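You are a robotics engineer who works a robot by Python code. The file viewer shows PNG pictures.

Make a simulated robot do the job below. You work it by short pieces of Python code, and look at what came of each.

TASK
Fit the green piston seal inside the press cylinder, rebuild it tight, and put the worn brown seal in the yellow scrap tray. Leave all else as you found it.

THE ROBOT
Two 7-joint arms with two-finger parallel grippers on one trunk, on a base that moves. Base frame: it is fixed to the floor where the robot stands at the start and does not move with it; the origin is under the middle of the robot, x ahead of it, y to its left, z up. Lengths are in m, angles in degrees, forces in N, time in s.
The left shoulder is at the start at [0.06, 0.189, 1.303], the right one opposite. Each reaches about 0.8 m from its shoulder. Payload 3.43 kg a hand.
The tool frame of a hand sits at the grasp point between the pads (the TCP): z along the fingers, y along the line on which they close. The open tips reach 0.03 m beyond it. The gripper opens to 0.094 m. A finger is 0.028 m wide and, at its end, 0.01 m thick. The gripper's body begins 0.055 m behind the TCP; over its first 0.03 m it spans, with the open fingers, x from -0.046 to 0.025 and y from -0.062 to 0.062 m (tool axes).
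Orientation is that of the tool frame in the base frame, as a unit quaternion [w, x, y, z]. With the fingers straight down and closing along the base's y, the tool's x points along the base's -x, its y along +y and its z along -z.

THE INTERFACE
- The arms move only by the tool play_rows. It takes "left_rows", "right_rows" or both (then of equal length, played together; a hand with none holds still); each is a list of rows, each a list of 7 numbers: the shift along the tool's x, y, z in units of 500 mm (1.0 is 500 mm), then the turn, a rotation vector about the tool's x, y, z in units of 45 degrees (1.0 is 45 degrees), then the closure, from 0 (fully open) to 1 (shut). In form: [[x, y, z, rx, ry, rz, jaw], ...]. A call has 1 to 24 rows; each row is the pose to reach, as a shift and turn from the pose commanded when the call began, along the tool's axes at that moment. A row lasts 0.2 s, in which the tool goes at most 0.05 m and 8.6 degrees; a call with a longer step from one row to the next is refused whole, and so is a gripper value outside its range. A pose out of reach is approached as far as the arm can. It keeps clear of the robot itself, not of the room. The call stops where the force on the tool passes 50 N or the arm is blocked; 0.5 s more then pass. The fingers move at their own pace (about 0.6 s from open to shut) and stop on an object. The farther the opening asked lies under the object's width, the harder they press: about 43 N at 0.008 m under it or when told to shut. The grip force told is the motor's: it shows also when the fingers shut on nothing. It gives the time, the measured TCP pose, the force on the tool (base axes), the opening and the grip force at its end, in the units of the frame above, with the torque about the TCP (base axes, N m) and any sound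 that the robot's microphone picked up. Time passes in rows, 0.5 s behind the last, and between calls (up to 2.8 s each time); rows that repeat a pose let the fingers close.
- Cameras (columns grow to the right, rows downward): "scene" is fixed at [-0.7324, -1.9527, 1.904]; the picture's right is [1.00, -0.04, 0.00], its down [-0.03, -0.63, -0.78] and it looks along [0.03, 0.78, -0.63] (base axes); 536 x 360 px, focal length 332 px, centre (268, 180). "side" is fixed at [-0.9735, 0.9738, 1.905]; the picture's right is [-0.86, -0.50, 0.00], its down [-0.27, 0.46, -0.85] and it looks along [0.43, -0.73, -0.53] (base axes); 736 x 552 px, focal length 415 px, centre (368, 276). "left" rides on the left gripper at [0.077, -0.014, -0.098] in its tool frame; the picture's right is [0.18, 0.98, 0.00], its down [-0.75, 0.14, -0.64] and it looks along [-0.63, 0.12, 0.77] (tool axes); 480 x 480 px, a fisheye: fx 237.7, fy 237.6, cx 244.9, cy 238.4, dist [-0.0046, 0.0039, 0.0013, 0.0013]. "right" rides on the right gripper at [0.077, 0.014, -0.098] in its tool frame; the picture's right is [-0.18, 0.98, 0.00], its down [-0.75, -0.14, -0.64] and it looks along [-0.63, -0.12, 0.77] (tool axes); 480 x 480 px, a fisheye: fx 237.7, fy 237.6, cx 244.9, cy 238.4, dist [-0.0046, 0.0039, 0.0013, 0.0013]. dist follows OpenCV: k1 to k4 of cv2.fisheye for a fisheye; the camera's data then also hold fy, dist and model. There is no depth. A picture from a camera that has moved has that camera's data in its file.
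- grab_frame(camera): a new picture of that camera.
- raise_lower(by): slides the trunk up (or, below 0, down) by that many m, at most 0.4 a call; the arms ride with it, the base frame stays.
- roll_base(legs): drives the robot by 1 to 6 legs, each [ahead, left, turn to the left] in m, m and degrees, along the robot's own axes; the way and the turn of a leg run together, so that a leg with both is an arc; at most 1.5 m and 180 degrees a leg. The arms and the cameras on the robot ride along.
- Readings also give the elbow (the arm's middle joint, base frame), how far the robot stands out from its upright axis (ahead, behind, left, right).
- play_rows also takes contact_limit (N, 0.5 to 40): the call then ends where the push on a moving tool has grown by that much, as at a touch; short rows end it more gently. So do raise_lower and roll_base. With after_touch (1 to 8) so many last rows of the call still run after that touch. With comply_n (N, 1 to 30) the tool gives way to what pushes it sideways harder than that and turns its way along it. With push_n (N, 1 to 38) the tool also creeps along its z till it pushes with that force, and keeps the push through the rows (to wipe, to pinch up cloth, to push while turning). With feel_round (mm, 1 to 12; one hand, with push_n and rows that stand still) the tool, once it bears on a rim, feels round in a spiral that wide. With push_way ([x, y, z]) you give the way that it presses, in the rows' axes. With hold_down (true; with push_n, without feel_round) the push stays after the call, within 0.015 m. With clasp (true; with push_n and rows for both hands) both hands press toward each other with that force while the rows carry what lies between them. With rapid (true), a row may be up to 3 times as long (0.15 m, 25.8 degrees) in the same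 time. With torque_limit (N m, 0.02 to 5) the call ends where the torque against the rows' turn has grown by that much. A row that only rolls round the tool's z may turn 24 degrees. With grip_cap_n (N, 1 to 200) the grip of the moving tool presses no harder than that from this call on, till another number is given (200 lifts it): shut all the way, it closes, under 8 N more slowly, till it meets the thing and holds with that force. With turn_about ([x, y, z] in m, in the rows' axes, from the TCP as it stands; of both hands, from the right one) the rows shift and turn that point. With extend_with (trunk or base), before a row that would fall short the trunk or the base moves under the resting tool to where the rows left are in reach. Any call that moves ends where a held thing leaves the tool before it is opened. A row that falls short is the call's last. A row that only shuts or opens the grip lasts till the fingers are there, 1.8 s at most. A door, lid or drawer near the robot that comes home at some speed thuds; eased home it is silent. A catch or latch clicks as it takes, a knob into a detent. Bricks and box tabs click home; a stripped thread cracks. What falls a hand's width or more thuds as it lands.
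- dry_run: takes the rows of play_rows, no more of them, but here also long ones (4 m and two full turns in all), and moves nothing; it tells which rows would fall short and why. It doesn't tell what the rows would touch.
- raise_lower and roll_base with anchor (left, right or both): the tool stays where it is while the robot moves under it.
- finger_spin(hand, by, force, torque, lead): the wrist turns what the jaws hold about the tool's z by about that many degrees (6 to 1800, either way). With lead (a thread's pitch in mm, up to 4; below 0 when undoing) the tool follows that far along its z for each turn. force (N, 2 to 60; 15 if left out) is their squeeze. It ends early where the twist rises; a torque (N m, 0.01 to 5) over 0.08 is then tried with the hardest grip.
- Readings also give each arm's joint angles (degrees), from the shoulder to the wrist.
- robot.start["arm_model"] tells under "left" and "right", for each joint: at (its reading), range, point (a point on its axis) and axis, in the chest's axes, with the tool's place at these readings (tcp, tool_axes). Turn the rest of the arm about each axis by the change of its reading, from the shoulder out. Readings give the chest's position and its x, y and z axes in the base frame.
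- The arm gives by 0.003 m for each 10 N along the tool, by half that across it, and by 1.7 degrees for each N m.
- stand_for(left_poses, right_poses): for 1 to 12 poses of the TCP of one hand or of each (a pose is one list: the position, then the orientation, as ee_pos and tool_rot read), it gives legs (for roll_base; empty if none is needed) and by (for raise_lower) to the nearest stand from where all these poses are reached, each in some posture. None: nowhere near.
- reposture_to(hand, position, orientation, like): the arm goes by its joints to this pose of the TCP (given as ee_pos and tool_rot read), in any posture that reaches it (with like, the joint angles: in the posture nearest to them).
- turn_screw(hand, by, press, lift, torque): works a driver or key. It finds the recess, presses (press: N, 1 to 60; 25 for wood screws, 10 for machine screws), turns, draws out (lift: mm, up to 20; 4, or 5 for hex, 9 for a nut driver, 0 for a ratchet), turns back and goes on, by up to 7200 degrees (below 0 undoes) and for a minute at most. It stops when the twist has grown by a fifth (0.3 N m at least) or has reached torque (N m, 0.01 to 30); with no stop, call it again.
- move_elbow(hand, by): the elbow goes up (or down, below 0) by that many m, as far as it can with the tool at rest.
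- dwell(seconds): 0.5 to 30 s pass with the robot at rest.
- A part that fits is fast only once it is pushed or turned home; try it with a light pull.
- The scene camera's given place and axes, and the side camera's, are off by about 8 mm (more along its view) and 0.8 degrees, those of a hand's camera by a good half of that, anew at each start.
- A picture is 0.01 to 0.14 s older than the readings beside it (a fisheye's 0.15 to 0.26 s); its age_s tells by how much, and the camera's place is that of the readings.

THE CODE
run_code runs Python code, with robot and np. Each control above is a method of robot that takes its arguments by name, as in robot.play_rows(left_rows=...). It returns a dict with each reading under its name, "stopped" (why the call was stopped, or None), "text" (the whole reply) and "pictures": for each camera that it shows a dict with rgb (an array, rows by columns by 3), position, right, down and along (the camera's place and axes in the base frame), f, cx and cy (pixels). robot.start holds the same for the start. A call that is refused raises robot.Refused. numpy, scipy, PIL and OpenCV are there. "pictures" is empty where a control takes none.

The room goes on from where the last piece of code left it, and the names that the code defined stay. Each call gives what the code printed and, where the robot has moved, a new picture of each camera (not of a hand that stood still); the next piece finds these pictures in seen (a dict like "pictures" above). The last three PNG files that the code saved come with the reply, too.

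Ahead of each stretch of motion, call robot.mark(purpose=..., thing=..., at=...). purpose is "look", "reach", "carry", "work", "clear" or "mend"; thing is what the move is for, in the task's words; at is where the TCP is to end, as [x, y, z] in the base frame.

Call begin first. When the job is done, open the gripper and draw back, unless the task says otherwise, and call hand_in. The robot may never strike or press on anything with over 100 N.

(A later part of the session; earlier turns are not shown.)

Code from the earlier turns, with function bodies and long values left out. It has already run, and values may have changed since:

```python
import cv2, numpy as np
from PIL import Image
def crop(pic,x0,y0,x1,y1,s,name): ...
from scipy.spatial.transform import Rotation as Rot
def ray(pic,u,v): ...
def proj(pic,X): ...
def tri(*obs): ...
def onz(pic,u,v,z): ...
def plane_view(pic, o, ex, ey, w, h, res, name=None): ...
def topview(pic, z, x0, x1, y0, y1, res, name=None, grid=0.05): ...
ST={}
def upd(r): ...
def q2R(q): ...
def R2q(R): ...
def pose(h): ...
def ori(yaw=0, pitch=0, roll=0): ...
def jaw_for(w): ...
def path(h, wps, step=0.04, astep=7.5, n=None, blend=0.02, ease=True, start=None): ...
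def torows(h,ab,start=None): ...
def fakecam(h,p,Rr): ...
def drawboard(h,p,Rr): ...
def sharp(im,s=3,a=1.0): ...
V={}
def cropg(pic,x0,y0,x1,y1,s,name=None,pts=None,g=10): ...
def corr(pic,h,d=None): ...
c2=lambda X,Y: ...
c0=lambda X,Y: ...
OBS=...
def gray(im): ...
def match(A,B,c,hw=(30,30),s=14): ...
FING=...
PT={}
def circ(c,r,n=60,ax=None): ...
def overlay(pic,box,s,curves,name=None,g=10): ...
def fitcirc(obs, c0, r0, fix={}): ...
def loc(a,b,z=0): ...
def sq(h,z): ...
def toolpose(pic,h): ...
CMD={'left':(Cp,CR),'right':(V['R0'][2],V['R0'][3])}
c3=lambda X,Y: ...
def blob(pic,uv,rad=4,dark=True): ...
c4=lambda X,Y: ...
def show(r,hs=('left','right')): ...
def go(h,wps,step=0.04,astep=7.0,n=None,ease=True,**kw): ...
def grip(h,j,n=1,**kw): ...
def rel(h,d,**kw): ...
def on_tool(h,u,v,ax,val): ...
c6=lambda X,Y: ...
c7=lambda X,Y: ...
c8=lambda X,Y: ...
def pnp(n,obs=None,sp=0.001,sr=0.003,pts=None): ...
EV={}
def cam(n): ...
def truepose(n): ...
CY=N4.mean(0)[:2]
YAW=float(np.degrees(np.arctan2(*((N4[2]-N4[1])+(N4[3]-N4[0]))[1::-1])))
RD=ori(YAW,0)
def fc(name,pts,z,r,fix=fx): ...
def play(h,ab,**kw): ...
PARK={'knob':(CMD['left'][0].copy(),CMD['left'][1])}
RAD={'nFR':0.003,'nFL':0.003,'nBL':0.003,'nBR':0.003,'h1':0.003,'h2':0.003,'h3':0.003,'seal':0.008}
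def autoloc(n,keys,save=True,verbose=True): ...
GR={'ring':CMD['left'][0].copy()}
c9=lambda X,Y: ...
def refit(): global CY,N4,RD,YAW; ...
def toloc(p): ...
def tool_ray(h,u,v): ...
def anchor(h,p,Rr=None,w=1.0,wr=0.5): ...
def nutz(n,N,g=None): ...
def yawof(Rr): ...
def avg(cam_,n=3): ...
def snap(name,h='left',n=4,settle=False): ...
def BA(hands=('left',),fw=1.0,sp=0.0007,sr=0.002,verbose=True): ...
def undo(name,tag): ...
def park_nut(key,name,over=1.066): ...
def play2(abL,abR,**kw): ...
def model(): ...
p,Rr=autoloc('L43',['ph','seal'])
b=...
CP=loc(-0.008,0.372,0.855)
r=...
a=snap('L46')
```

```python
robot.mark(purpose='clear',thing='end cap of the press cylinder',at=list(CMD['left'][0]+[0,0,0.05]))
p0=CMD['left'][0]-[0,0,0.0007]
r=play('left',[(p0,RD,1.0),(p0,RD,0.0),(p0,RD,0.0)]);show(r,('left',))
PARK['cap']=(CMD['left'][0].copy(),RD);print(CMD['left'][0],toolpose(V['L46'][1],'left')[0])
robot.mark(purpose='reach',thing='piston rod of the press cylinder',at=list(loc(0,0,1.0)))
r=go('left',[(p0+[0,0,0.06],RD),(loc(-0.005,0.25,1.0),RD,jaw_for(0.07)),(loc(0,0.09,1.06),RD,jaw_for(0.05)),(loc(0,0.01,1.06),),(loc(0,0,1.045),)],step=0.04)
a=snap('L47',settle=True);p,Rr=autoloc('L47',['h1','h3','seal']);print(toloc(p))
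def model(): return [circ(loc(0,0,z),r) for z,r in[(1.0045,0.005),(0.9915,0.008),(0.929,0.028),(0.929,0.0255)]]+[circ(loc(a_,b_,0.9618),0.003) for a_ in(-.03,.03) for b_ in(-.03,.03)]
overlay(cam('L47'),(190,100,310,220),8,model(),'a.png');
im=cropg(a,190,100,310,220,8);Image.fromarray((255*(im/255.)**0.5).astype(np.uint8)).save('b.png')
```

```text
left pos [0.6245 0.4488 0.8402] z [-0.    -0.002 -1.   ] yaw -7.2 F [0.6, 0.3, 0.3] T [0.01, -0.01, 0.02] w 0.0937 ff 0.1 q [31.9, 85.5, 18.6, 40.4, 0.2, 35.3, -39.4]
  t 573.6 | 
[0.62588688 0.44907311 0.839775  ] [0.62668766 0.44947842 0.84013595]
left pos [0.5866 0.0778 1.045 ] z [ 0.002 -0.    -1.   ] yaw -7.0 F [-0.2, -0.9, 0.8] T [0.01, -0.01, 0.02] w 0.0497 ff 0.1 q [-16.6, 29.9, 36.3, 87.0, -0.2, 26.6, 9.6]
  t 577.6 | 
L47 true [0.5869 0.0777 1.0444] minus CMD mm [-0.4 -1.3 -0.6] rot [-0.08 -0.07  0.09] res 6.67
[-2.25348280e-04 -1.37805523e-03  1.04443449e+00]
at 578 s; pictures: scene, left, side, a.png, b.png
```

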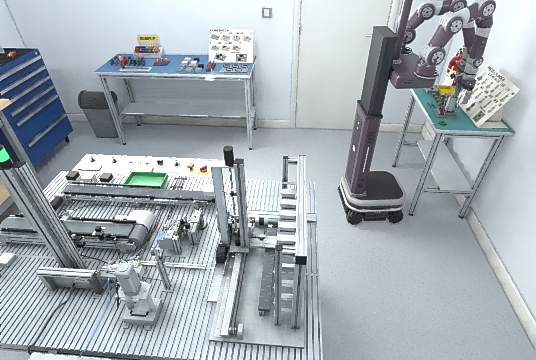

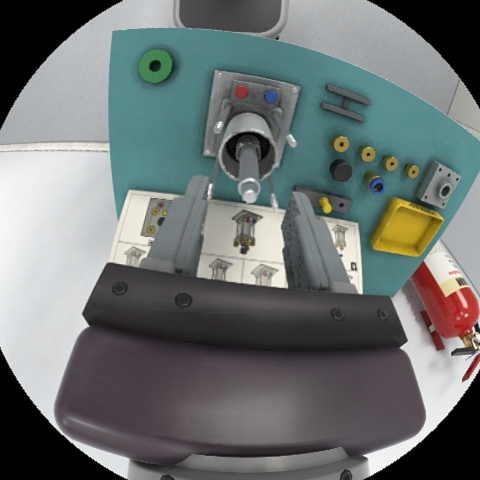

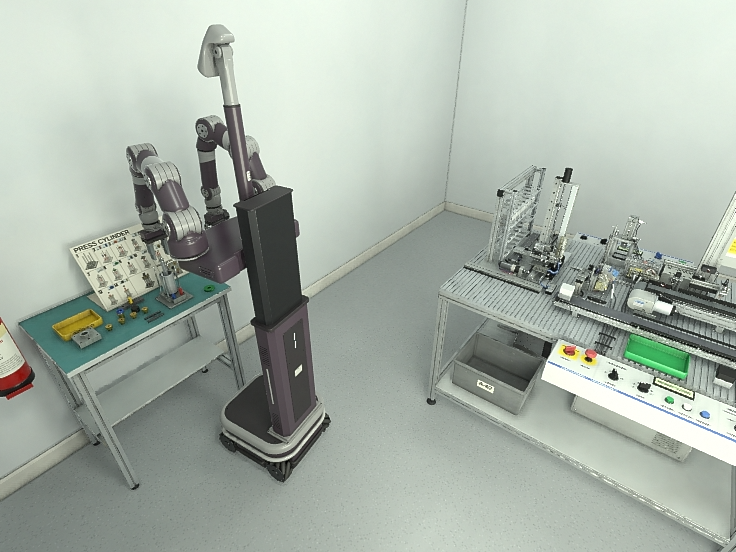

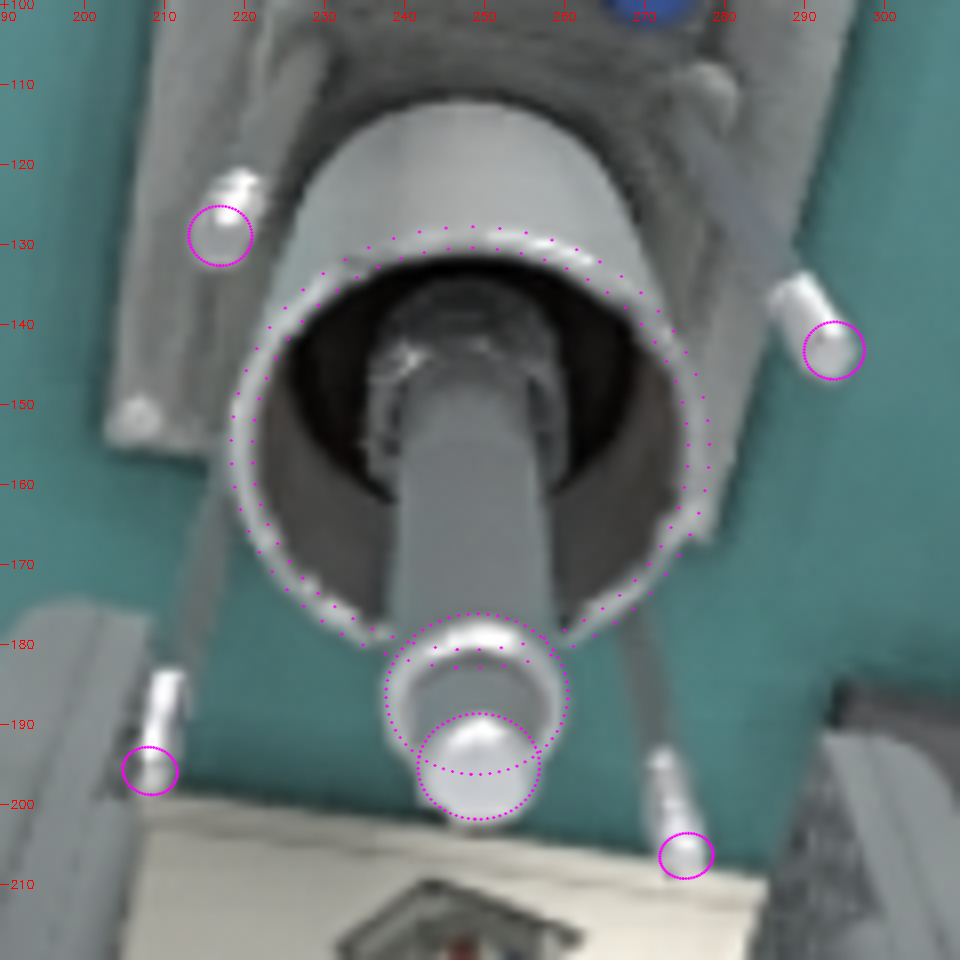

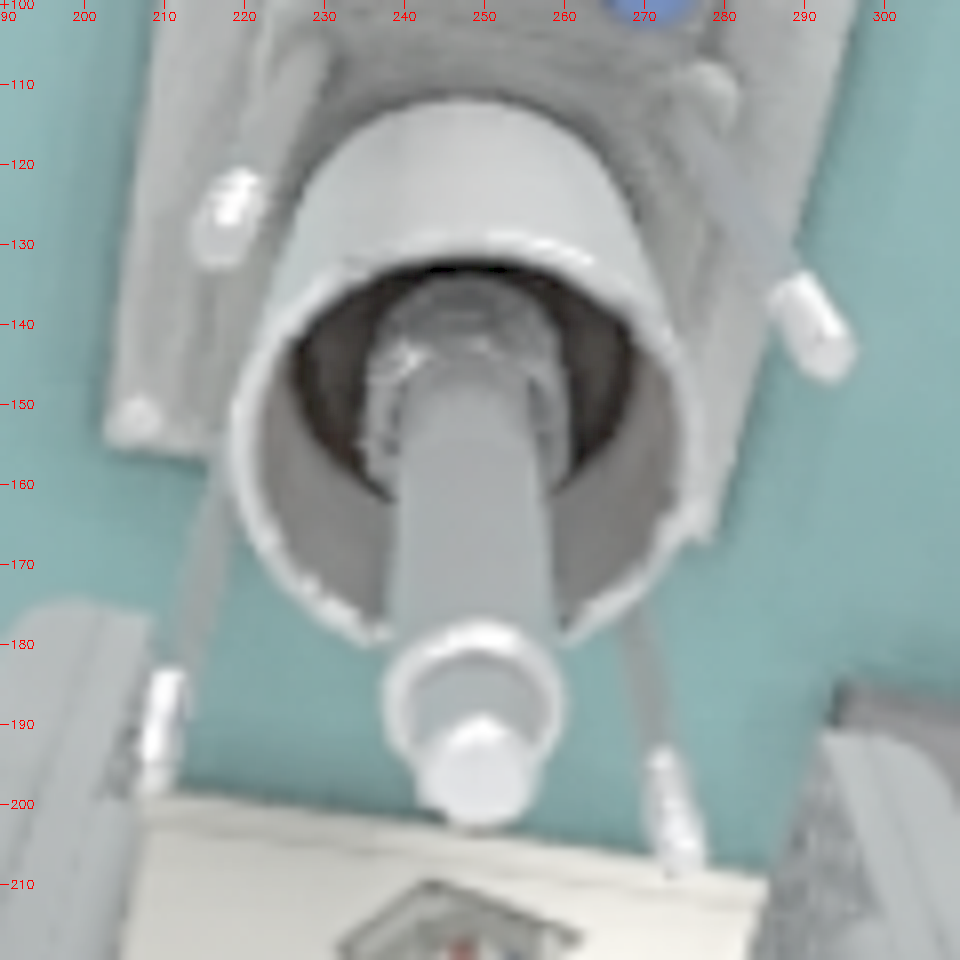

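```python
del OBS['h1']['L47']
# parked nuts as landmarks
for key,n0 in(('nFL','L29'),('nBR','L33'),('nFR','L37'),('nBL','L41')):
    k_='p'+key[1:];g=onz(cam(n0),*blob(V[n0][1],(247,208),7),0.8195);PT[k_]=g;RAD[k_]=0.003;OBS[k_]={}
    for n in('L33','L37','L41','L38','L39','L42','L43','L47','L46','L34','L35'):
        if list(V).index(n)<=list(V).index(n0): continue
        c=cam(n);uv=proj(c,g);rr=0.003*238/np.linalg.norm(g-c['position'])
        if not(8<uv[0]<472 and 8<uv[1]<280): continue
        b=blob(V[n][1],uv,int(round(rr*1.3+1.5)))
        if np.linalg.norm(np.subtract(b,uv))<3.0: OBS[k_][n]=b
    print(k_,{n:np.round(np.subtract(b,proj(cam(n),g)),1).tolist() for n,b in OBS[k_].items()})
c8_=lambda X,Y:(190+X/8-0.5,100+Y/8-0.5)
for k_,(a_,b_),xy,xy42,xy43 in(('tFR',(-1,-1),(219,238),(289,237),(229,293)),('tFL',(-1,1),(831,352),(778,329),(849,404)),('tBL',(1,1),(683,853),(654,699),(676,818)),('tBR',(1,-1),(151,772),(249,642),(200,756))):
    PT[k_]=loc(0.03*a_,0.03*b_,0.9615);OBS[k_]={'L47':c8_(*xy),'L42':(150+xy42[0]/5-.5,100+xy42[1]/5-.5),'L43':(150+xy43[0]/5-.5,110+xy43[1]/5-.5)}
s=BA(verbose=False);refit()
for k_ in('tFR','tFL','tBL','tBR','pFL','pBR','pFR','pBL','ph','seal','h1'): print(k_,np.round(PT[k_],4),np.round(toloc(PT[k_]),4))
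c=cam('L47');fx={'x':CY[0],'y':CY[1]}
def fc(name,pts,z,r,fix): print(name,np.round(fitcirc([(c,[c8_(*p_) for p_ in pts])],[*CY,z],r,fix)[0],4))
fc('rim out',[(232,440),(260,330),(350,255),(470,228),(600,255),(680,340),(705,450),(680,560),(600,635),(330,630),(260,550)],0.929,0.028,{'z':0.929})
fc('rim out',[(232,440),(260,330),(350,255),(470,228),(600,255),(680,340),(705,450),(680,560),(600,635),(330,630),(260,550)],0.929,0.028,fx)
fc('seal',[(287,360),(300,420),(340,470),(390,503),(555,497),(605,450),(630,390)],0.87,0.025,fx)
fc('spring top',[(368,420),(385,365),(470,335),(545,365),(568,420),(560,470),(375,470)],0.915,0.012,fx)
print(truepose('L47')[0]-CMD['left'][0])
```

```text
pFL {'L33': [2.2, -0.3], 'L41': [1.2, 1.2], 'L38': [0.1, 0.7], 'L39': [0.1, 0.7], 'L42': [-0.5, 0.6], 'L43': [0.2, 0.2], 'L47': [-0.6, 1.1], 'L34': [0.1, 0.8], 'L35': [0.0, 0.9]}
pBR {'L41': [0.0, 1.8], 'L38': [-0.2, 1.4], 'L39': [-0.2, 1.4], 'L42': [-1.0, 0.6], 'L43': [-0.5, 0.2], 'L47': [-1.4, 0.9], 'L46': [0.7, 1.9], 'L34': [-0.4, 1.4], 'L35': [-0.3, 1.7]}
pFR {'L41': [0.2, -1.2], 'L38': [-0.7, -0.3], 'L39': [-0.8, -0.4], 'L42': [-0.1, -0.6], 'L43': [0.6, -1.2], 'L47': [-0.3, -0.4], 'L46': [0.1, -0.8]}
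pBL {'L42': [-0.4, -0.1], 'L43': [0.4, -0.7], 'L47': [-0.8, 0.5], 'L46': [0.1, 0.2]}
left [-0.4   0.83  2.1 ] [ 0.53 -0.27  0.07] sd [0.25 0.45 0.66 1.01 1.34 1.4 ]
rms 0.4833999538077192
[0.58735703 0.0789283  0.96899121] -7.218365613602472 [0.0599, 0.0602, 0.06, 0.0598]
tFR [0.5539 0.0528 0.9608] [-0.0299 -0.0301  0.9608]
tFL [0.561  0.112  0.9624] [-0.0303  0.0295  0.9624]
tBL [0.6197 0.1044 0.9626] [0.0289 0.0293 0.9626]
tBR [0.6131 0.0454 0.9619] [ 0.0297 -0.03    0.9619]
pFL [0.5912 0.2155 0.8187] [-0.0133  0.1359  0.8187]
pBR [0.5996 0.264  0.8188] [-0.0111  0.1851  0.8188]
pFR [0.6068 0.3132 0.8188] [-0.0101  0.2349  0.8188]
pBL [0.6118 0.3651 0.8188] [-0.0117  0.287   0.8188]
ph [0.5586 0.0825 0.9475] [-2.900e-02 -1.000e-04  9.475e-01]
seal [ 0.4935 -0.0518  0.8049] [-0.0767 -0.1415  0.8049]
h1 [0.6905 0.1759 0.8096] [0.0901 0.1092 0.8096]
rim out [0.5869 0.079  0.929  0.0282]
rim out [0.5874 0.0789 0.9278 0.0283]
seal [0.5874 0.0789 0.8876 0.024 ]
spring top [0.5874 0.0789 0.9179 0.0125]
[-0.00061276 -0.00144329 -0.00064525]
at 578 s; pictures: none, as the robot has not moved
```

```python
b=avg('right',6)
Image.fromarray(np.hstack([cropg(b,140,185,200,265,9),cropg(b,295,160,355,240,9)])).save('a.png')
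cropg(V['R5'][1],290,105,480,265,6,'b.png')
RH=ori(YAW+45,90);U=RH.apply([0,0,1])
G=loc(0,0,0.9535)-0.02*U
ab=path('right',[([0.47,-0.10,1.0],ori(20,45)),(G-0.09*U,RH),(G,RH),(G+[0,0,0.085],RH),([0.55,-0.22,1.03],ori(10,90))],step=0.08,astep=12,start=CMD['right']);print(len(ab))
print(robot.dry_run(right_rows=torows('right',ab,CMD['right']))['text'])
c=cam('L43');print(fitcirc([(c,[(108.5,66),(128,44),(150,60),(145,78),(128,87),(113,80)])],PT['seal'],0.024,{'z':0.8049}))
overlay(c,(95,30,165,100),10,[circ(PT['seal'],0.024),circ(PT['seal'],0.0085),circ(PT['seal']-[0,0,0.008],0.024)],'c.png');
```

```text
15
right hand would fall short: row 5, 6, 7, 8, 9, 10, 11, 12, 13, 14, 15 (row 5: the arm would meet the robot's body; short by 0.023 m and 11.0 degrees; another posture of the arm reaches the last pose; with extend_with the robot looks for a place from which the rows are in reach)
(array([ 0.49388301, -0.05088344,  0.8049    ,  0.02509219]), 0.2398614067547717)
at 578 s; pictures: scene, side, a.png, b.png, c.png
```

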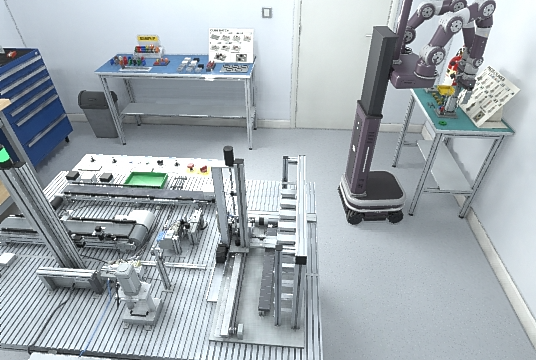

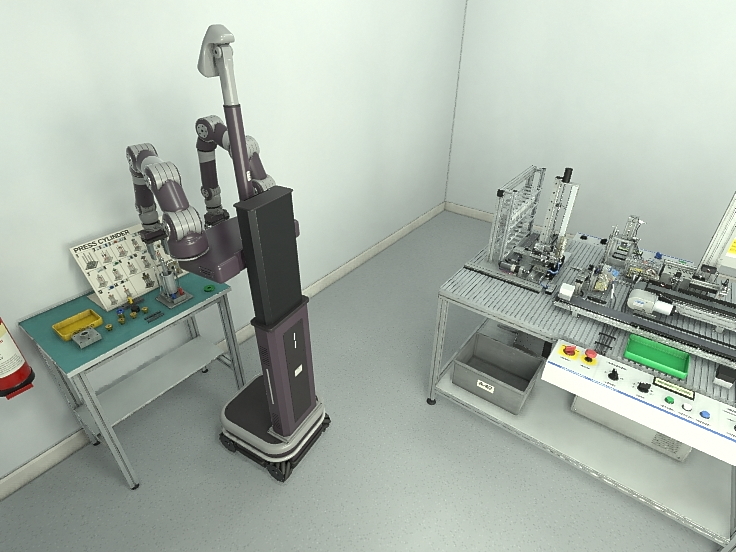

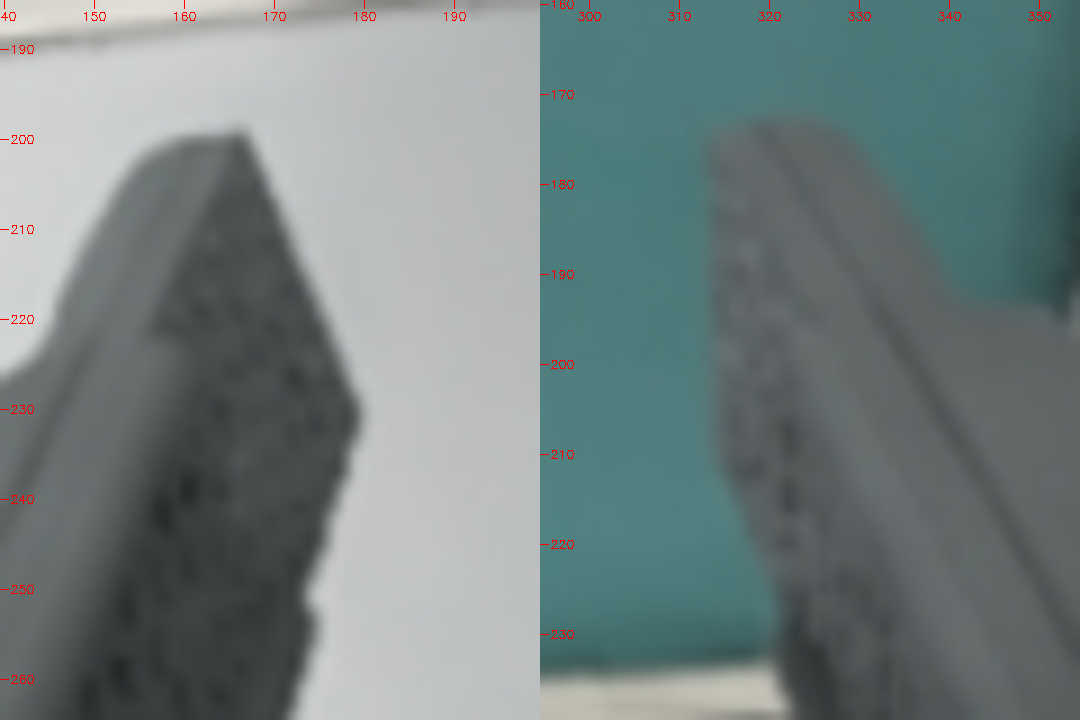

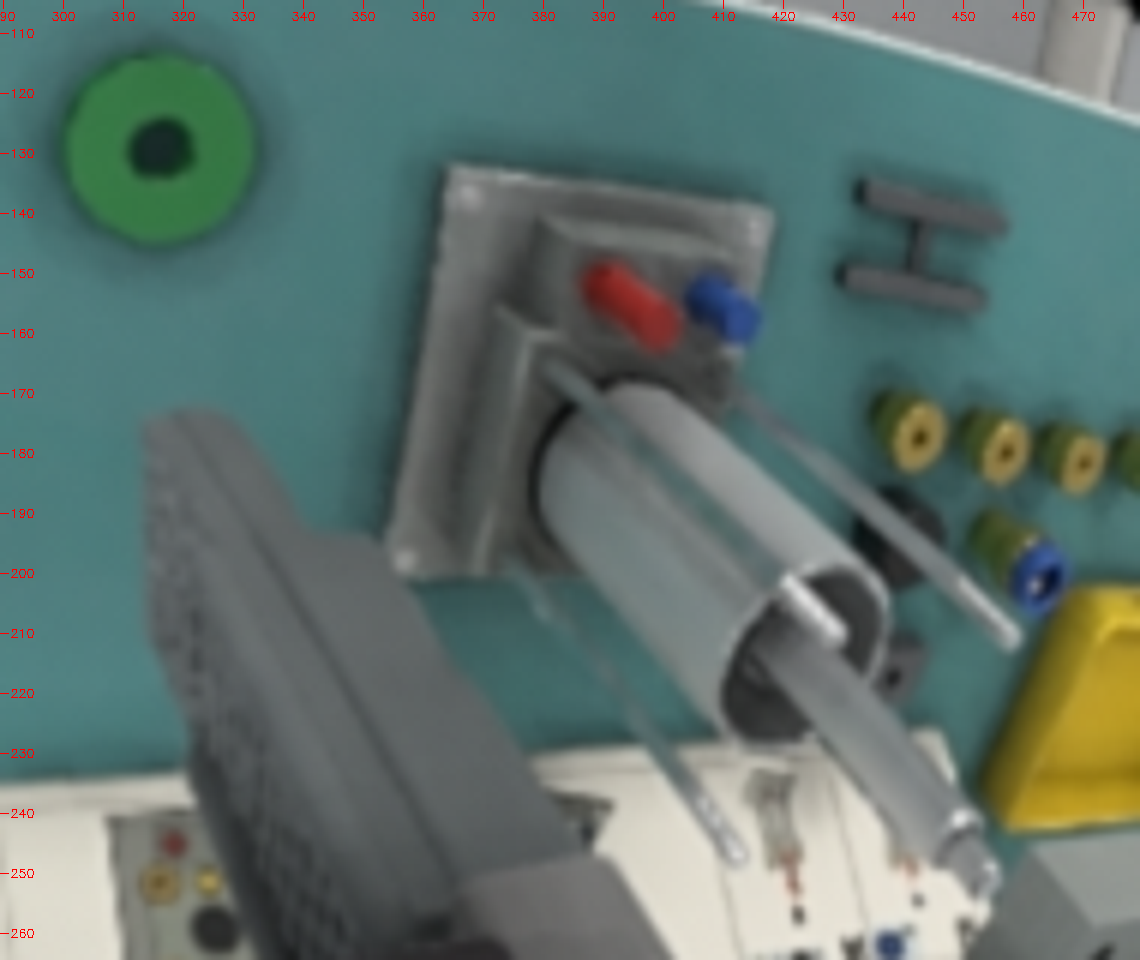

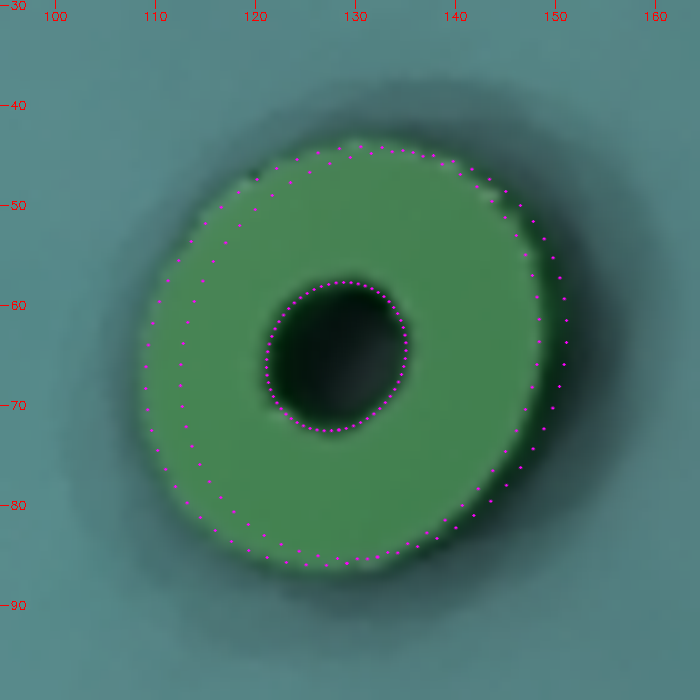

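```python
def dr(h,wps,step=0.05,astep=9):
    ab=path(h,wps,step=step,astep=astep,start=CMD[h],ease=False)
    if len(ab)>24: ab=path(h,wps,n=24,start=CMD[h],ease=False)
    t=robot.dry_run(**{h+'_rows':torows(h,ab,CMD[h])})['text'];return len(ab),t
for back in(0.0,0.03,0.05):
    print(back,dr('right',[([0.53,-0.10,1.02],ori(25,45)),(G-back*U+[0,-0.02,0.03],ori(YAW+45,80)),(G-back*U,RH),(G,RH)]))
print(dr('right',[([0.60,-0.16,1.03],ori(10,60)),([0.62,-0.16,1.0],ori(15,90))]))
print(dr('right',[([0.55,-0.16,1.03],ori(10,60)),([0.55,-0.16,0.95],ori(15,90))]))
c5=lambda X,Y:(290+X/6-0.5,105+Y/6-0.5)
for k_,xy in dict(seal=(160,149),bR=(468,194),bL=(755,227),red=(662,328),blue=(741,324),pFL=(921,437),pBR=(1006,451),pFR=(1083,462),tFR=(836,634),tFL=(1013,641),tBR=(736,852),h1=(893,677)).items(): OBS[k_]['R5']=c5(*xy)
cr=lambda X,Y:(380+X/7-0.5,190+Y/7-0.5)
OBS['nFR']['R2']=cr(194,197);OBS['nFL']['R2']=cr(437,193);OBS['yel']['R2']=cr(333,210);OBS['seal']['R2']=blob(V['R2'][1],(290,131),8)
cq=lambda X,Y:(300+X/5-0.5,100+Y/5-0.5)
for k_,xy in dict(bR=(229,184),bL=(495,211),red=(392,301),blue=(471,296)).items(): OBS[k_]['R2']=cq(*xy)
OBS['seal']['R0']=blob(V['R0'][1],(297.5,213),7)
FING['right']=[((0.014,-0.047,0.03),(166.5,198.8)),((-0.014,-0.047,0.03),(179.7,230.7)),((0.014,0.047,0.03),(312.8,174.2)),((-0.014,0.047,0.03),(314.3,211))]
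s=BA(hands=('left','right'),verbose=False);refit()
for n in('R2','R5'): print(n,np.round(truepose(n)[0],4),np.round(toolpose(V[n][1],'right')[0],4),np.round(max(np.abs(np.subtract(OBS[k_][n],proj(cam(n),PT[k_]))).max() for k_ in OBS if n in OBS[k_]),2))
for uv in[(166.5,198.8),(312.8,174.2)]: print(on_tool('right',*uv,0,0.014))
for uv in[(179.7,230.7),(314.3,211)]: print(on_tool('right',*uv,0,-0.014))
```

```text
0.0 (11, 'every row is in reach')
0.03 (12, 'every row is in reach')
0.05 (12, 'every row is in reach')
(11, 'every row is in reach')
(11, 'every row is in reach')
left [-0.46  0.69  2.36] [ 0.51 -0.24  0.02] sd [0.25 0.41 0.61 0.98 1.25 1.29]
right [ 1.01  0.75 -3.35] [0.19 0.34 0.24] sd [0.62 0.58 0.92 2.67 2.7  2.29]
rms 2.3016948536300323
[0.58742383 0.07899621 0.96897777] -7.157978714057078 [0.0598, 0.0601, 0.0599, 0.0597]
R2 [ 0.4777 -0.1198  1.0526] [ 0.4778 -0.1198  1.0528] 0.92
R5 [ 0.4762 -0.1602  1.0524] [ 0.4762 -0.1601  1.0517] 21.71
[ 0.014      -0.04712103  0.0299496 ]
[0.014      0.04696214 0.02933429]
[-0.014      -0.04802934  0.03144492]
[-0.014       0.04743889  0.0301143 ]
at 578 s; pictures: scene, side
```

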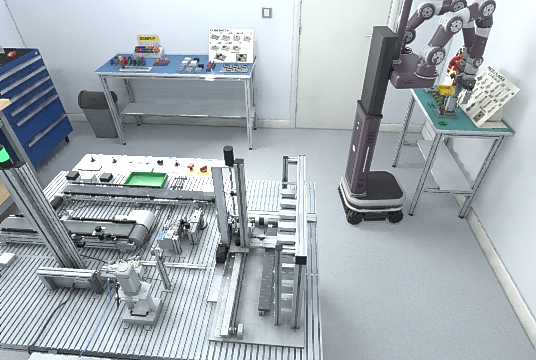

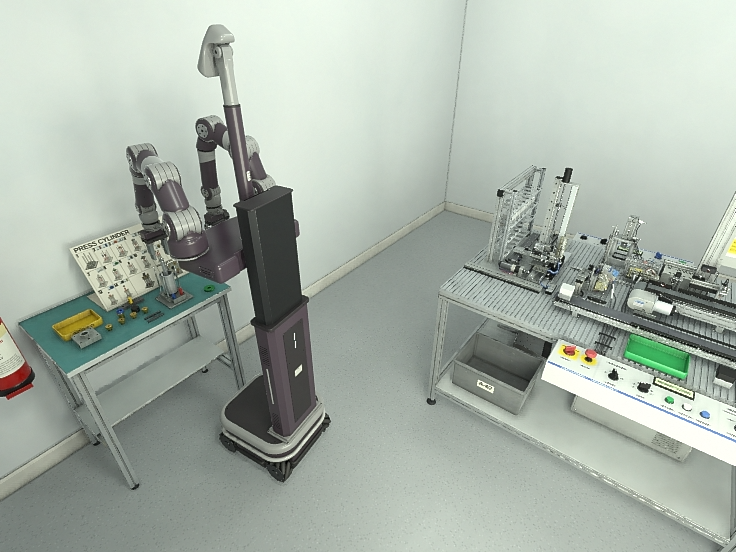

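```python
print({k_:np.round(np.subtract(OBS[k_]['R5'],proj(cam('R5'),PT[k_])),1).tolist() for k_ in OBS if 'R5' in OBS[k_]})
del OBS['h1']['R5']
s=BA(hands=('left','right'),verbose=False);refit()
RH=ori(YAW+45,90);U=RH.apply([0,0,1]);G=loc(0,0,0.9535)-0.02*U
pre=[([0.53,-0.10,1.02],ori(25,45)),(G-0.05*U+[0,-0.01,0.035],ori(YAW+45,80)),(G-0.05*U,RH),(G,RH)]
print(dr('right',pre+[(G+[0,0,0.085],RH)]))
print(dr('right',pre+[(G+[0,0,0.085],RH),([0.58,-0.08,1.03],ori(20,90)),([0.60,-0.19,0.98],ori(10,90))]))
print(dr('right',[([0.60,-0.16,1.03],ori(10,60)),([0.60,-0.19,0.98],ori(10,90)),([0.60,-0.12,0.93],ori(15,90))]))
```

```text
{'bR': [0.0, 0.1], 'bL': [-0.2, -0.1], 'red': [0.1, 0.1], 'blue': [-0.1, 0.2], 'seal': [0.0, 0.1], 'h1': [21.7, -0.1], 'pFL': [0.1, 0.3], 'pBR': [-0.1, 0.0], 'pFR': [-0.2, -0.1], 'tFR': [0.1, -0.2], 'tFL': [-0.1, 0.4], 'tBR': [-0.1, -1.4]}
left [-0.45  0.71  2.32] [ 0.52 -0.24  0.03] sd [0.25 0.41 0.61 0.99 1.25 1.29]
right [ 0.9   0.72 -3.23] [0.19 0.38 0.23] sd [0.61 0.59 0.91 2.75 2.7  2.29]
rms 0.523427481363905
[0.58741243 0.07898927 0.96900338] -7.174269084820632 [0.0598, 0.0601, 0.06, 0.0597]
(14, 'every row is in reach')
(20, 'every row is in reach')
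(12, 'every row is in reach')
at 578 s; pictures: scene, side
```

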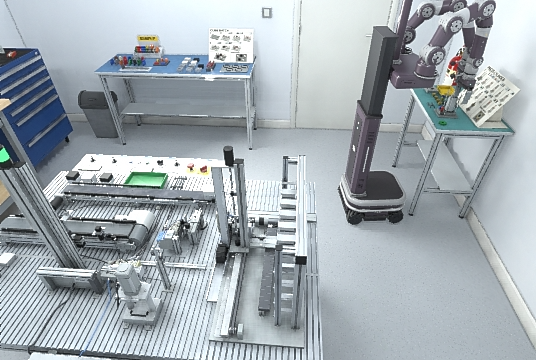

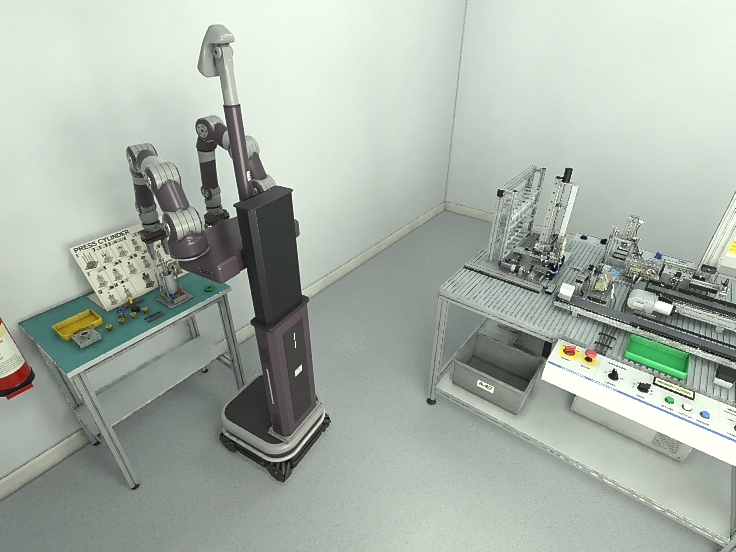

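```python
p,Rr=truepose('L47');anchor('left',p,Rr,w=0.85,wr=0.6)
robot.mark(purpose='reach',thing='piston rod of the press cylinder',at=list(loc(0,0,1.0105)))
r=go('left',[(loc(0,0,1.025),RD,jaw_for(0.034)),(loc(0,0,1.0105),RD,jaw_for(0.028))],step=0.013)
r=grip('left',1.0,n=2,grip_cap_n=35)
GR['rod']=CMD['left'][0].copy()
a=snap('L48');autoloc('L48',['h1','h3','seal','pFL','pBR'])
robot.mark(purpose='work',thing='piston rod with the worn brown seal',at=list(loc(0,0,1.0675)))
r=rel('left',[0,0,0.057],n=12,ease=False,contact_limit=14)
a=snap('L49',settle=True);b=snap('R6','right');autoloc('L49',['h1','h3','seal','pFL','pBR']);print(ST['left_mean force'])
cropg(b,380,170,480,290,9,'a.png');cropg(a,190,100,310,240,7,'b.png');
```

```text
left pos [0.5886 0.0804 1.0119] z [ 0.004  0.002 -1.   ] yaw -7.0 F [0.2, 0.0, 0.3] T [-0.01, -0.01, -0.03] w 0.0277 ff 0.1 q [-16.2, 34.8, 37.5, 84.1, -0.4, 23.3, 9.5]
  t 579.7 | 
left pos [0.5891 0.0804 1.0121] z [ 0.  0. -1.] yaw -7.0 F [0.5, 0.0, 0.4] T [-0.09, 0.02, 0.02] w 0.0153 ff 28.6 q [-16.1, 34.9, 37.4, 84.0, 0.0, 23.6, 9.1]
  t 580.8 | 
L48 true [0.589  0.0804 1.0122] minus CMD mm [1.6 1.4 1.7] rot [-0.18  0.05  0.15] res 0.15
left pos [0.5886 0.079  1.0673] z [ 0.     0.004 -1.   ] yaw -6.9 F [-0.1, -0.1, -4.1] T [-0.02, -0.05, 0.03] w 0.0153 ff 28.5 q [-16.4, 27.1, 35.0, 88.2, -0.4, 29.7, 9.7]
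  t 583.6 | 
L49 true [0.5889 0.0792 1.0674] minus CMD mm [ 1.5  0.2 -0.1] rot [0.14 0.1  0.21] res 0.18
[-0.06, -0.23, -3.96]
at 584 s; pictures: scene, left, side, a.png, b.png
```

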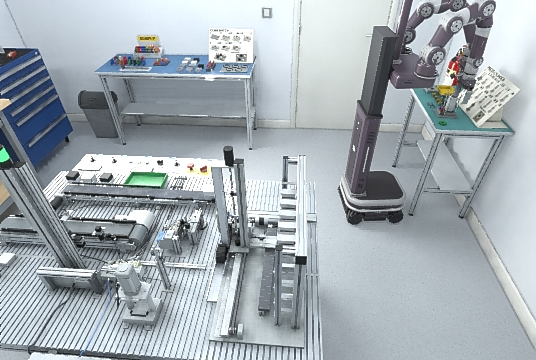

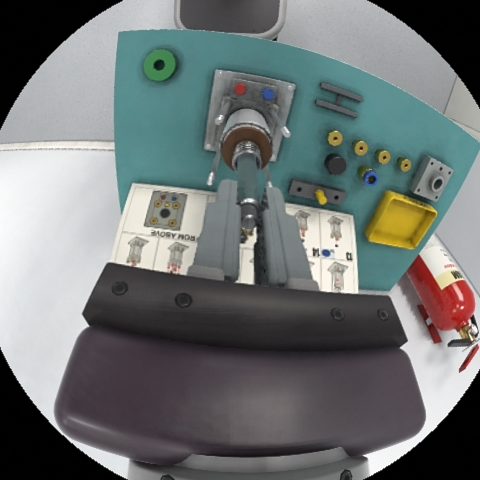

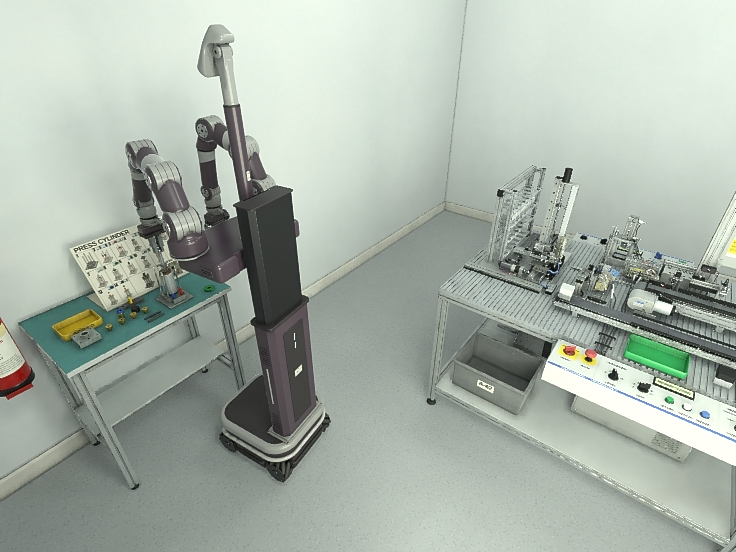

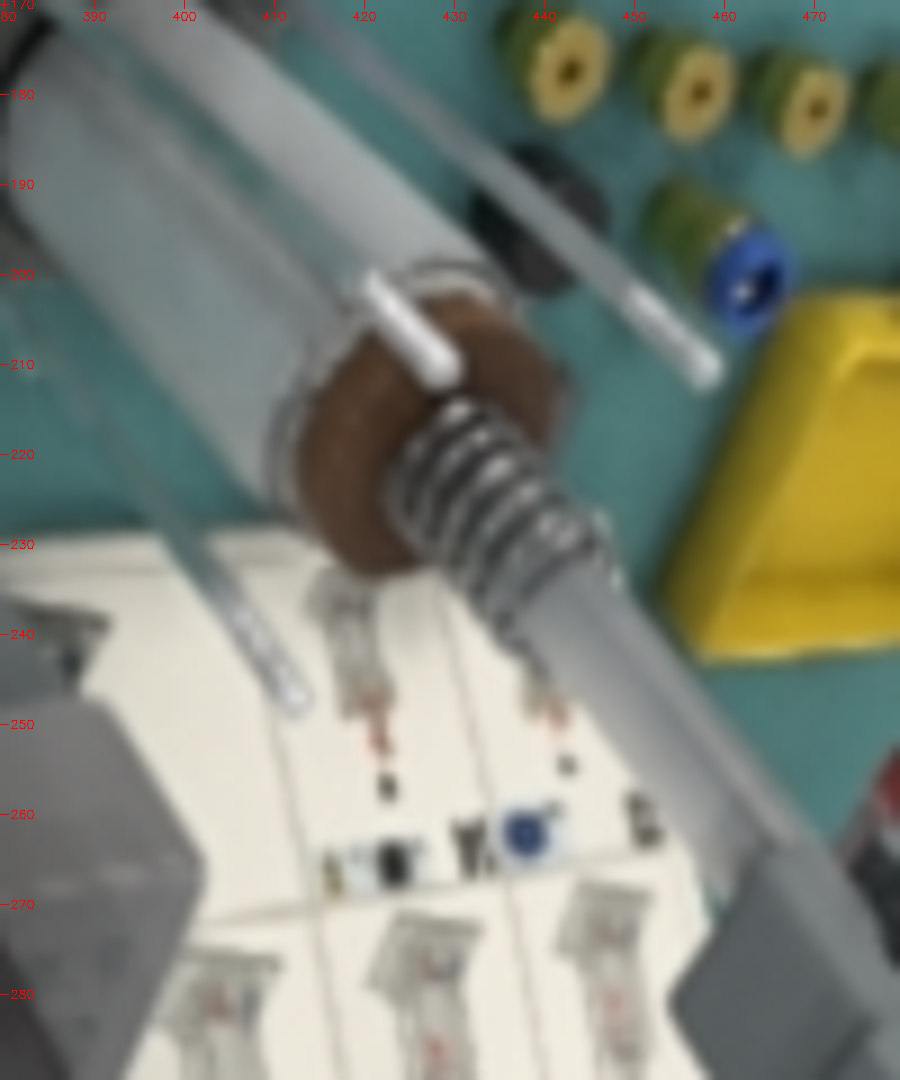

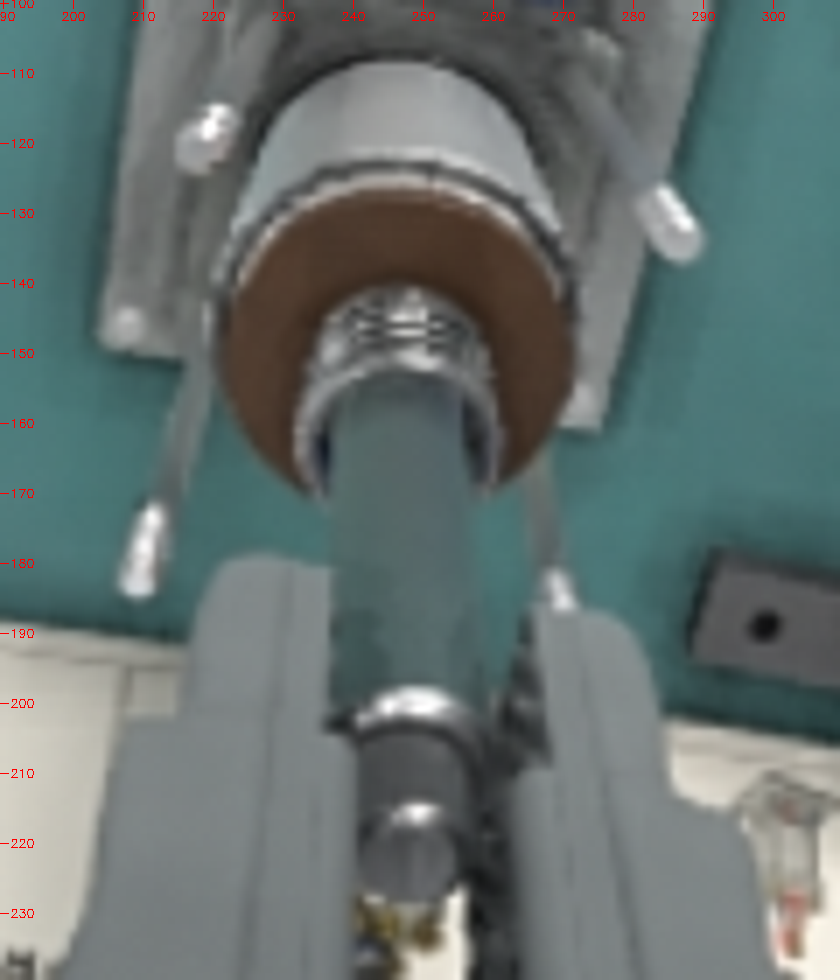

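```python
EV['R6']=EV['R5']
def stack(zs,sp=0.032): return [circ(loc(0,0,z),r,90) for z,r in[(zs,0.0245),(zs-0.008,0.0245),(0.9285,0.0283),(zs+sp,0.0125)]]
Image.fromarray(np.hstack([overlay(cam('R6'),(400,190,460,260),10,stack(0.9445)),overlay(cam('L49'),(212,112,282,182),10,stack(0.9445))])).save('a.png')
p,Rr=truepose('R5');anchor('right',p,Rr,w=0.7,wr=0.5)
robot.mark(purpose='reach',thing='worn brown seal',at=list(G))
PRE=G-0.045*U
ab=path('right',[([0.53,-0.11,1.02],ori(22,45),jaw_for(0.075)),(PRE+[0,-0.025,0.025],ori(YAW+43,80),jaw_for(0.06)),(PRE+[0,0,0.004],RH,jaw_for(0.056)),(PRE,RH)],step=0.03,astep=7.5,start=CMD['right'])
print(len(ab),robot.dry_run(right_rows=torows('right',ab,CMD['right']))['text'])
# clearance of the right fingers/body from tie rods, barrel and spring along the path
def handpts(w):
    q=[]
    for s_ in(-1,1):
        for x in(-0.014,0,0.014):
            for z in np.arange(0.03,-0.056,-0.005):
                for t in(0,0.005,0.0095 if z>0.002 else 0.0145): q.append([x,s_*(w/2+t),z])
    for x in(-0.046,-0.01,0.025):
        for y in np.linspace(-0.062,0.062,9):
            for z in(-0.055,-0.085): q.append([x,y,z])
    for x in(0.06,0.095):
        for y in(-0.035,0.035): q.append([x,y,-0.08])
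    return np.array(q)
def clear(p,Rr,w,obst):
    Q=p+Rr.apply(handpts(w));out={}
    for k_,(c,r_,z0,z1) in obst.items():
        d=np.linalg.norm(Q[:,:2]-c[:2],axis=1)-r_;dz=np.maximum(z0-Q[:,2],Q[:,2]-z1)
        out[k_]=float(np.min(np.where((d<0)&(dz<0),np.maximum(d,dz),np.hypot(np.maximum(d,0),np.maximum(dz,0)))))
    return out
OB={k_:(loc(a_,b_),0.003,0.82,0.962) for k_,a_,b_ in(('FR',-.03,-.03),('FL',-.03,.03),('BR',.03,-.03),('BL',.03,.03))}
OB.update(barrel=(loc(0,0),0.0283,0.82,0.929),seal=(loc(0,0),0.0245,0.92,0.945),rod=(loc(0,0),0.0125,0.9,1.06),red=(PT['red'],0.008,0.8,0.858))
for p_,R_,j in ab[-7:]: print({k_:round(v*1000,1) for k_,v in clear(p_,R_,0.094*(1-j),OB).items()})
print(clear(G,RH,0.056,OB))
```

```text
15 right hand would fall short: row 7, 8, 9, 10, 11, 12, 13, 14, 15 (row 7: joint 2, 3, 5, 7 at its end (1 is at the shoulder); short by 0.01 m and 6.0 degrees; another posture of the arm reaches the last pose; with extend_with the robot looks for a place from which the rows are in reach)
{'FR': 82.2, 'FL': 138.0, 'BR': 103.4, 'BL': 151.5, 'barrel': 107.3, 'seal': 102.8, 'rod': 97.3, 'red': 150.6}
{'FR': 59.8, 'FL': 115.7, 'BR': 89.6, 'BL': 132.8, 'barrel': 86.4, 'seal': 82.6, 'rod': 77.5, 'red': 133.4}
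{'FR': 38.4, 'FL': 93.6, 'BR': 78.4, 'BL': 115.9, 'barrel': 67.2, 'seal': 62.5, 'rod': 59.6, 'red': 118.7}
{'FR': 20.2, 'FL': 71.4, 'BR': 70.0, 'BL': 101.5, 'barrel': 51.0, 'seal': 45.1, 'rod': 45.4, 'red': 107.5}
{'FR': 10.7, 'FL': 50.7, 'BR': 48.5, 'BL': 88.9, 'barrel': 37.2, 'seal': 30.1, 'rod': 34.9, 'red': 99.9}
{'FR': 21.1, 'FL': 36.0, 'BR': 35.6, 'BL': 81.0, 'barrel': 24.8, 'seal': 21.0, 'rod': 32.1, 'red': 89.0}
{'FR': 25.1, 'FL': 32.3, 'BR': 32.3, 'BL': 79.3, 'barrel': 19.6, 'seal': 20.3, 'rod': 32.3, 'red': 81.5}
{'FR': 0.025104936404563655, 'FL': 0.0019264068711929002, 'BR': 0.0019264068711928326, 'BL': 0.0398424072920295, 'barrel': 0.010499999999999954, 'seal': 0.003499999999999979, 'rod': 0.015499999999999979, 'red': 0.04251631148757736}
at 584 s; pictures: scene, side, a.png
```

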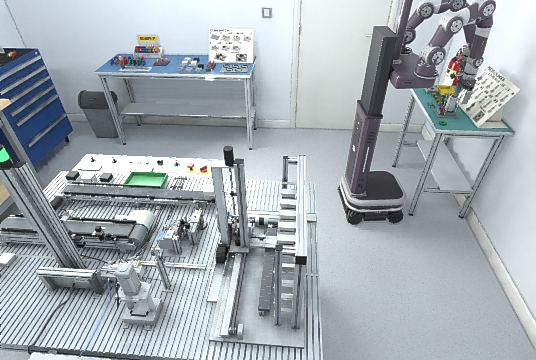

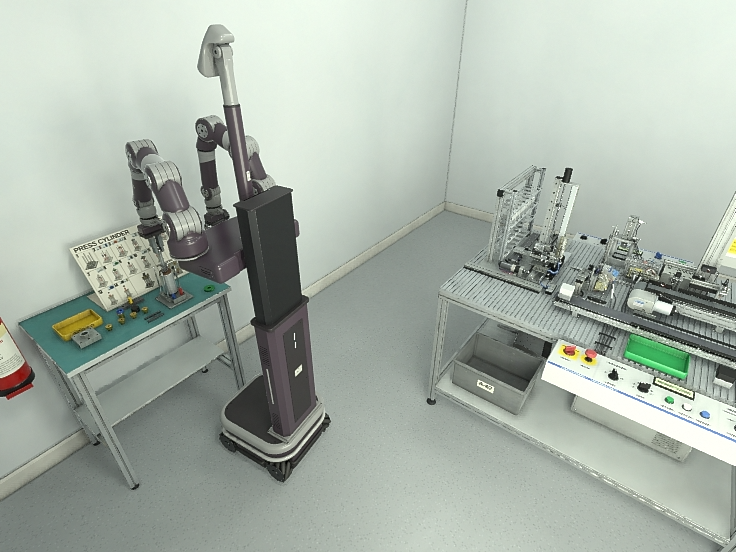

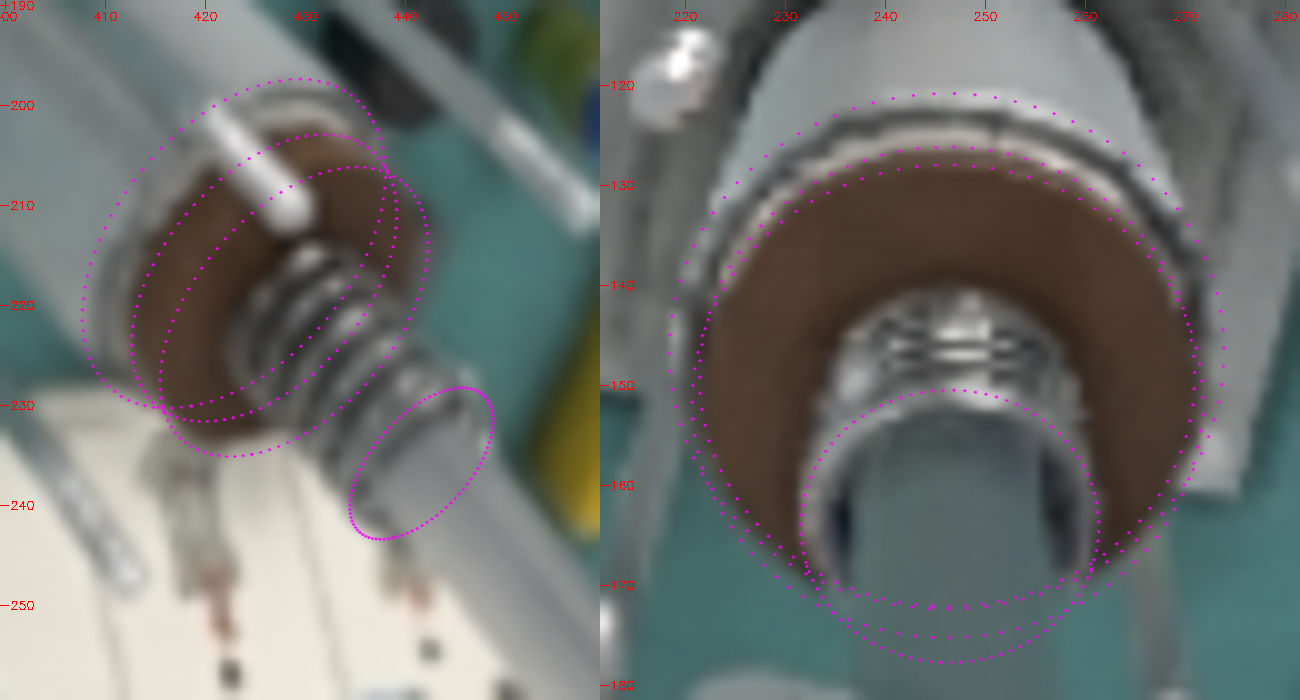

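```python
az=np.radians(5.9);nrm=np.array([-np.sin(az),np.cos(az),0]);fw_=np.array([np.cos(az),np.sin(az),0])
p0,R0_=CMD['right']
ZF=0.9355+0.002+0.014
G=loc(0,0,ZF)-0.02*U;PRE=G-0.045*U
R1_=Rot.from_rotvec(-np.radians(35)*nrm)*R0_
wps=[(p0+0.085*fw_+[0,0,-0.02],R1_,jaw_for(0.08)),([0.565,-0.07,1.0],ori(24,65),jaw_for(0.065)),(PRE+[0.004,-0.022,0.028],ori(YAW+43,84),jaw_for(0.06)),(PRE+[0,0,0.006],RH,jaw_for(0.056)),(PRE,RH)]
ab=path('right',wps,step=0.03,astep=7,start=CMD['right'])
print(len(ab),robot.dry_run(right_rows=torows('right',ab,CMD['right']))['text'])
print([round(min(clear(p_,R_,0.094*(1-j),OB).values())*1000,1) for p_,R_,j in ab])
ab2=ab+path('right',[(G,RH),(G+[0,0,0.085],RH)],step=0.04,start=ab[-1][:2])
print(len(ab2),robot.dry_run(right_rows=torows('right',ab2,CMD['right']))['text'])
```

```text
16 every row is in reach
[172.2, 166.4, 163.0, 158.9, 156.3, 147.6, 133.0, 118.4, 103.6, 88.8, 73.2, 44.7, 17.4, 4.0, 20.0, 18.6]
21 every row is in reach
at 584 s; pictures: scene, side
```

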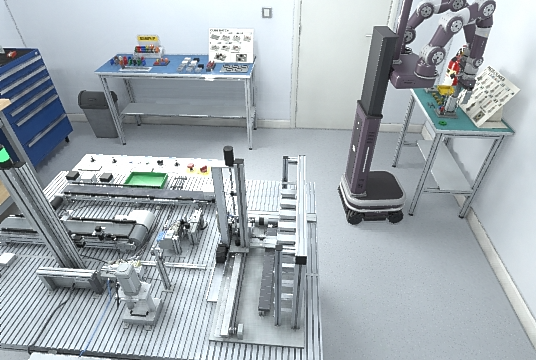

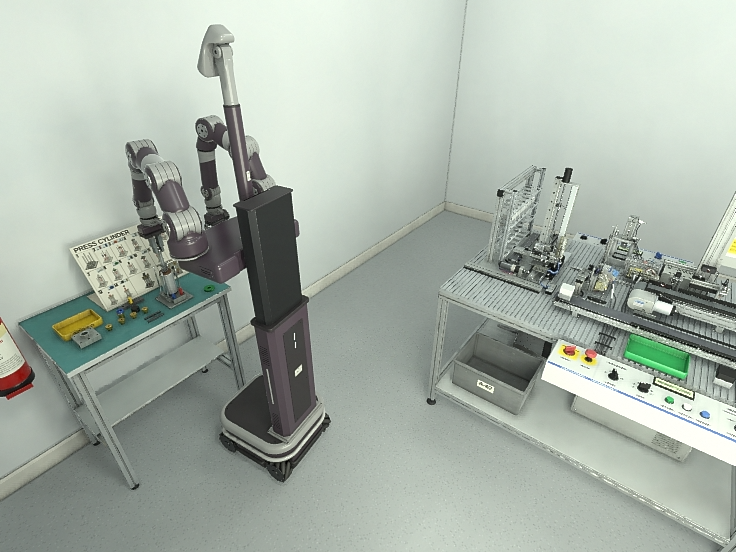

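```python
wps=[(p0+0.085*fw_+[0,0,-0.02],R1_,jaw_for(0.08)),([0.56,-0.07,1.01],ori(24,65),jaw_for(0.065)),(PRE+[0.002,-0.016,0.046],ori(YAW+43,86),jaw_for(0.06)),(PRE+[0,0,0.025],RH,jaw_for(0.056)),(PRE,RH)]
ab=path('right',wps,step=0.028,astep=7,start=CMD['right'])
t=robot.dry_run(right_rows=torows('right',ab,CMD['right']))['text'];cl=[round(min(clear(p_,R_,0.094*(1-j),OB).values())*1000,1) for p_,R_,j in ab];print(len(ab),t,cl)
if t.startswith('every') and min(cl)>12:
    r=play('right',ab);show(r)
    b=snap('R7','right',settle=True);a=snap('L50')
    cur=stack(0.9432,0.033)+[circ(loc(a_,b_,0.962),0.003) for a_ in(-.03,.03) for b_ in(-.03,.03)]+[circ(PT['red'],0.007),circ(PT['blue'],0.007)]
    overlay(cam('R7'),(140,20,350,260),4.5,cur,'a.png');cropg(a,110,40,330,220,5,'b.png')
```

```text
17 every row is in reach [172.3, 166.5, 163.1, 159.0, 156.3, 148.7, 134.8, 120.4, 106.0, 91.5, 77.2, 51.4, 29.0, 20.4, 21.1, 20.9, 18.6]
left pos [0.5887 0.0794 1.0678] z [ 0.     0.004 -1.   ] yaw -6.9 F [-0.2, -0.3, -3.8] T [-0.01, 0.0, -0.04] w 0.0153 ff 28.4 q [-16.4, 27.7, 32.6, 90.0, -0.4, 29.6, 9.7]
right pos [0.5365 0.0385 0.9511] z [0.791 0.612 0.005] yaw 37.7 F [0.2, -0.8, -0.4] T [0.02, -0.01, -0.01] w 0.0562 ff 0.0 q [-31.5, 69.4, 67.2, 59.0, -6.5, -105.9, -2.0]
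  t 587.9 |
at 588 s; pictures: scene, right, side, a.png, b.png
```

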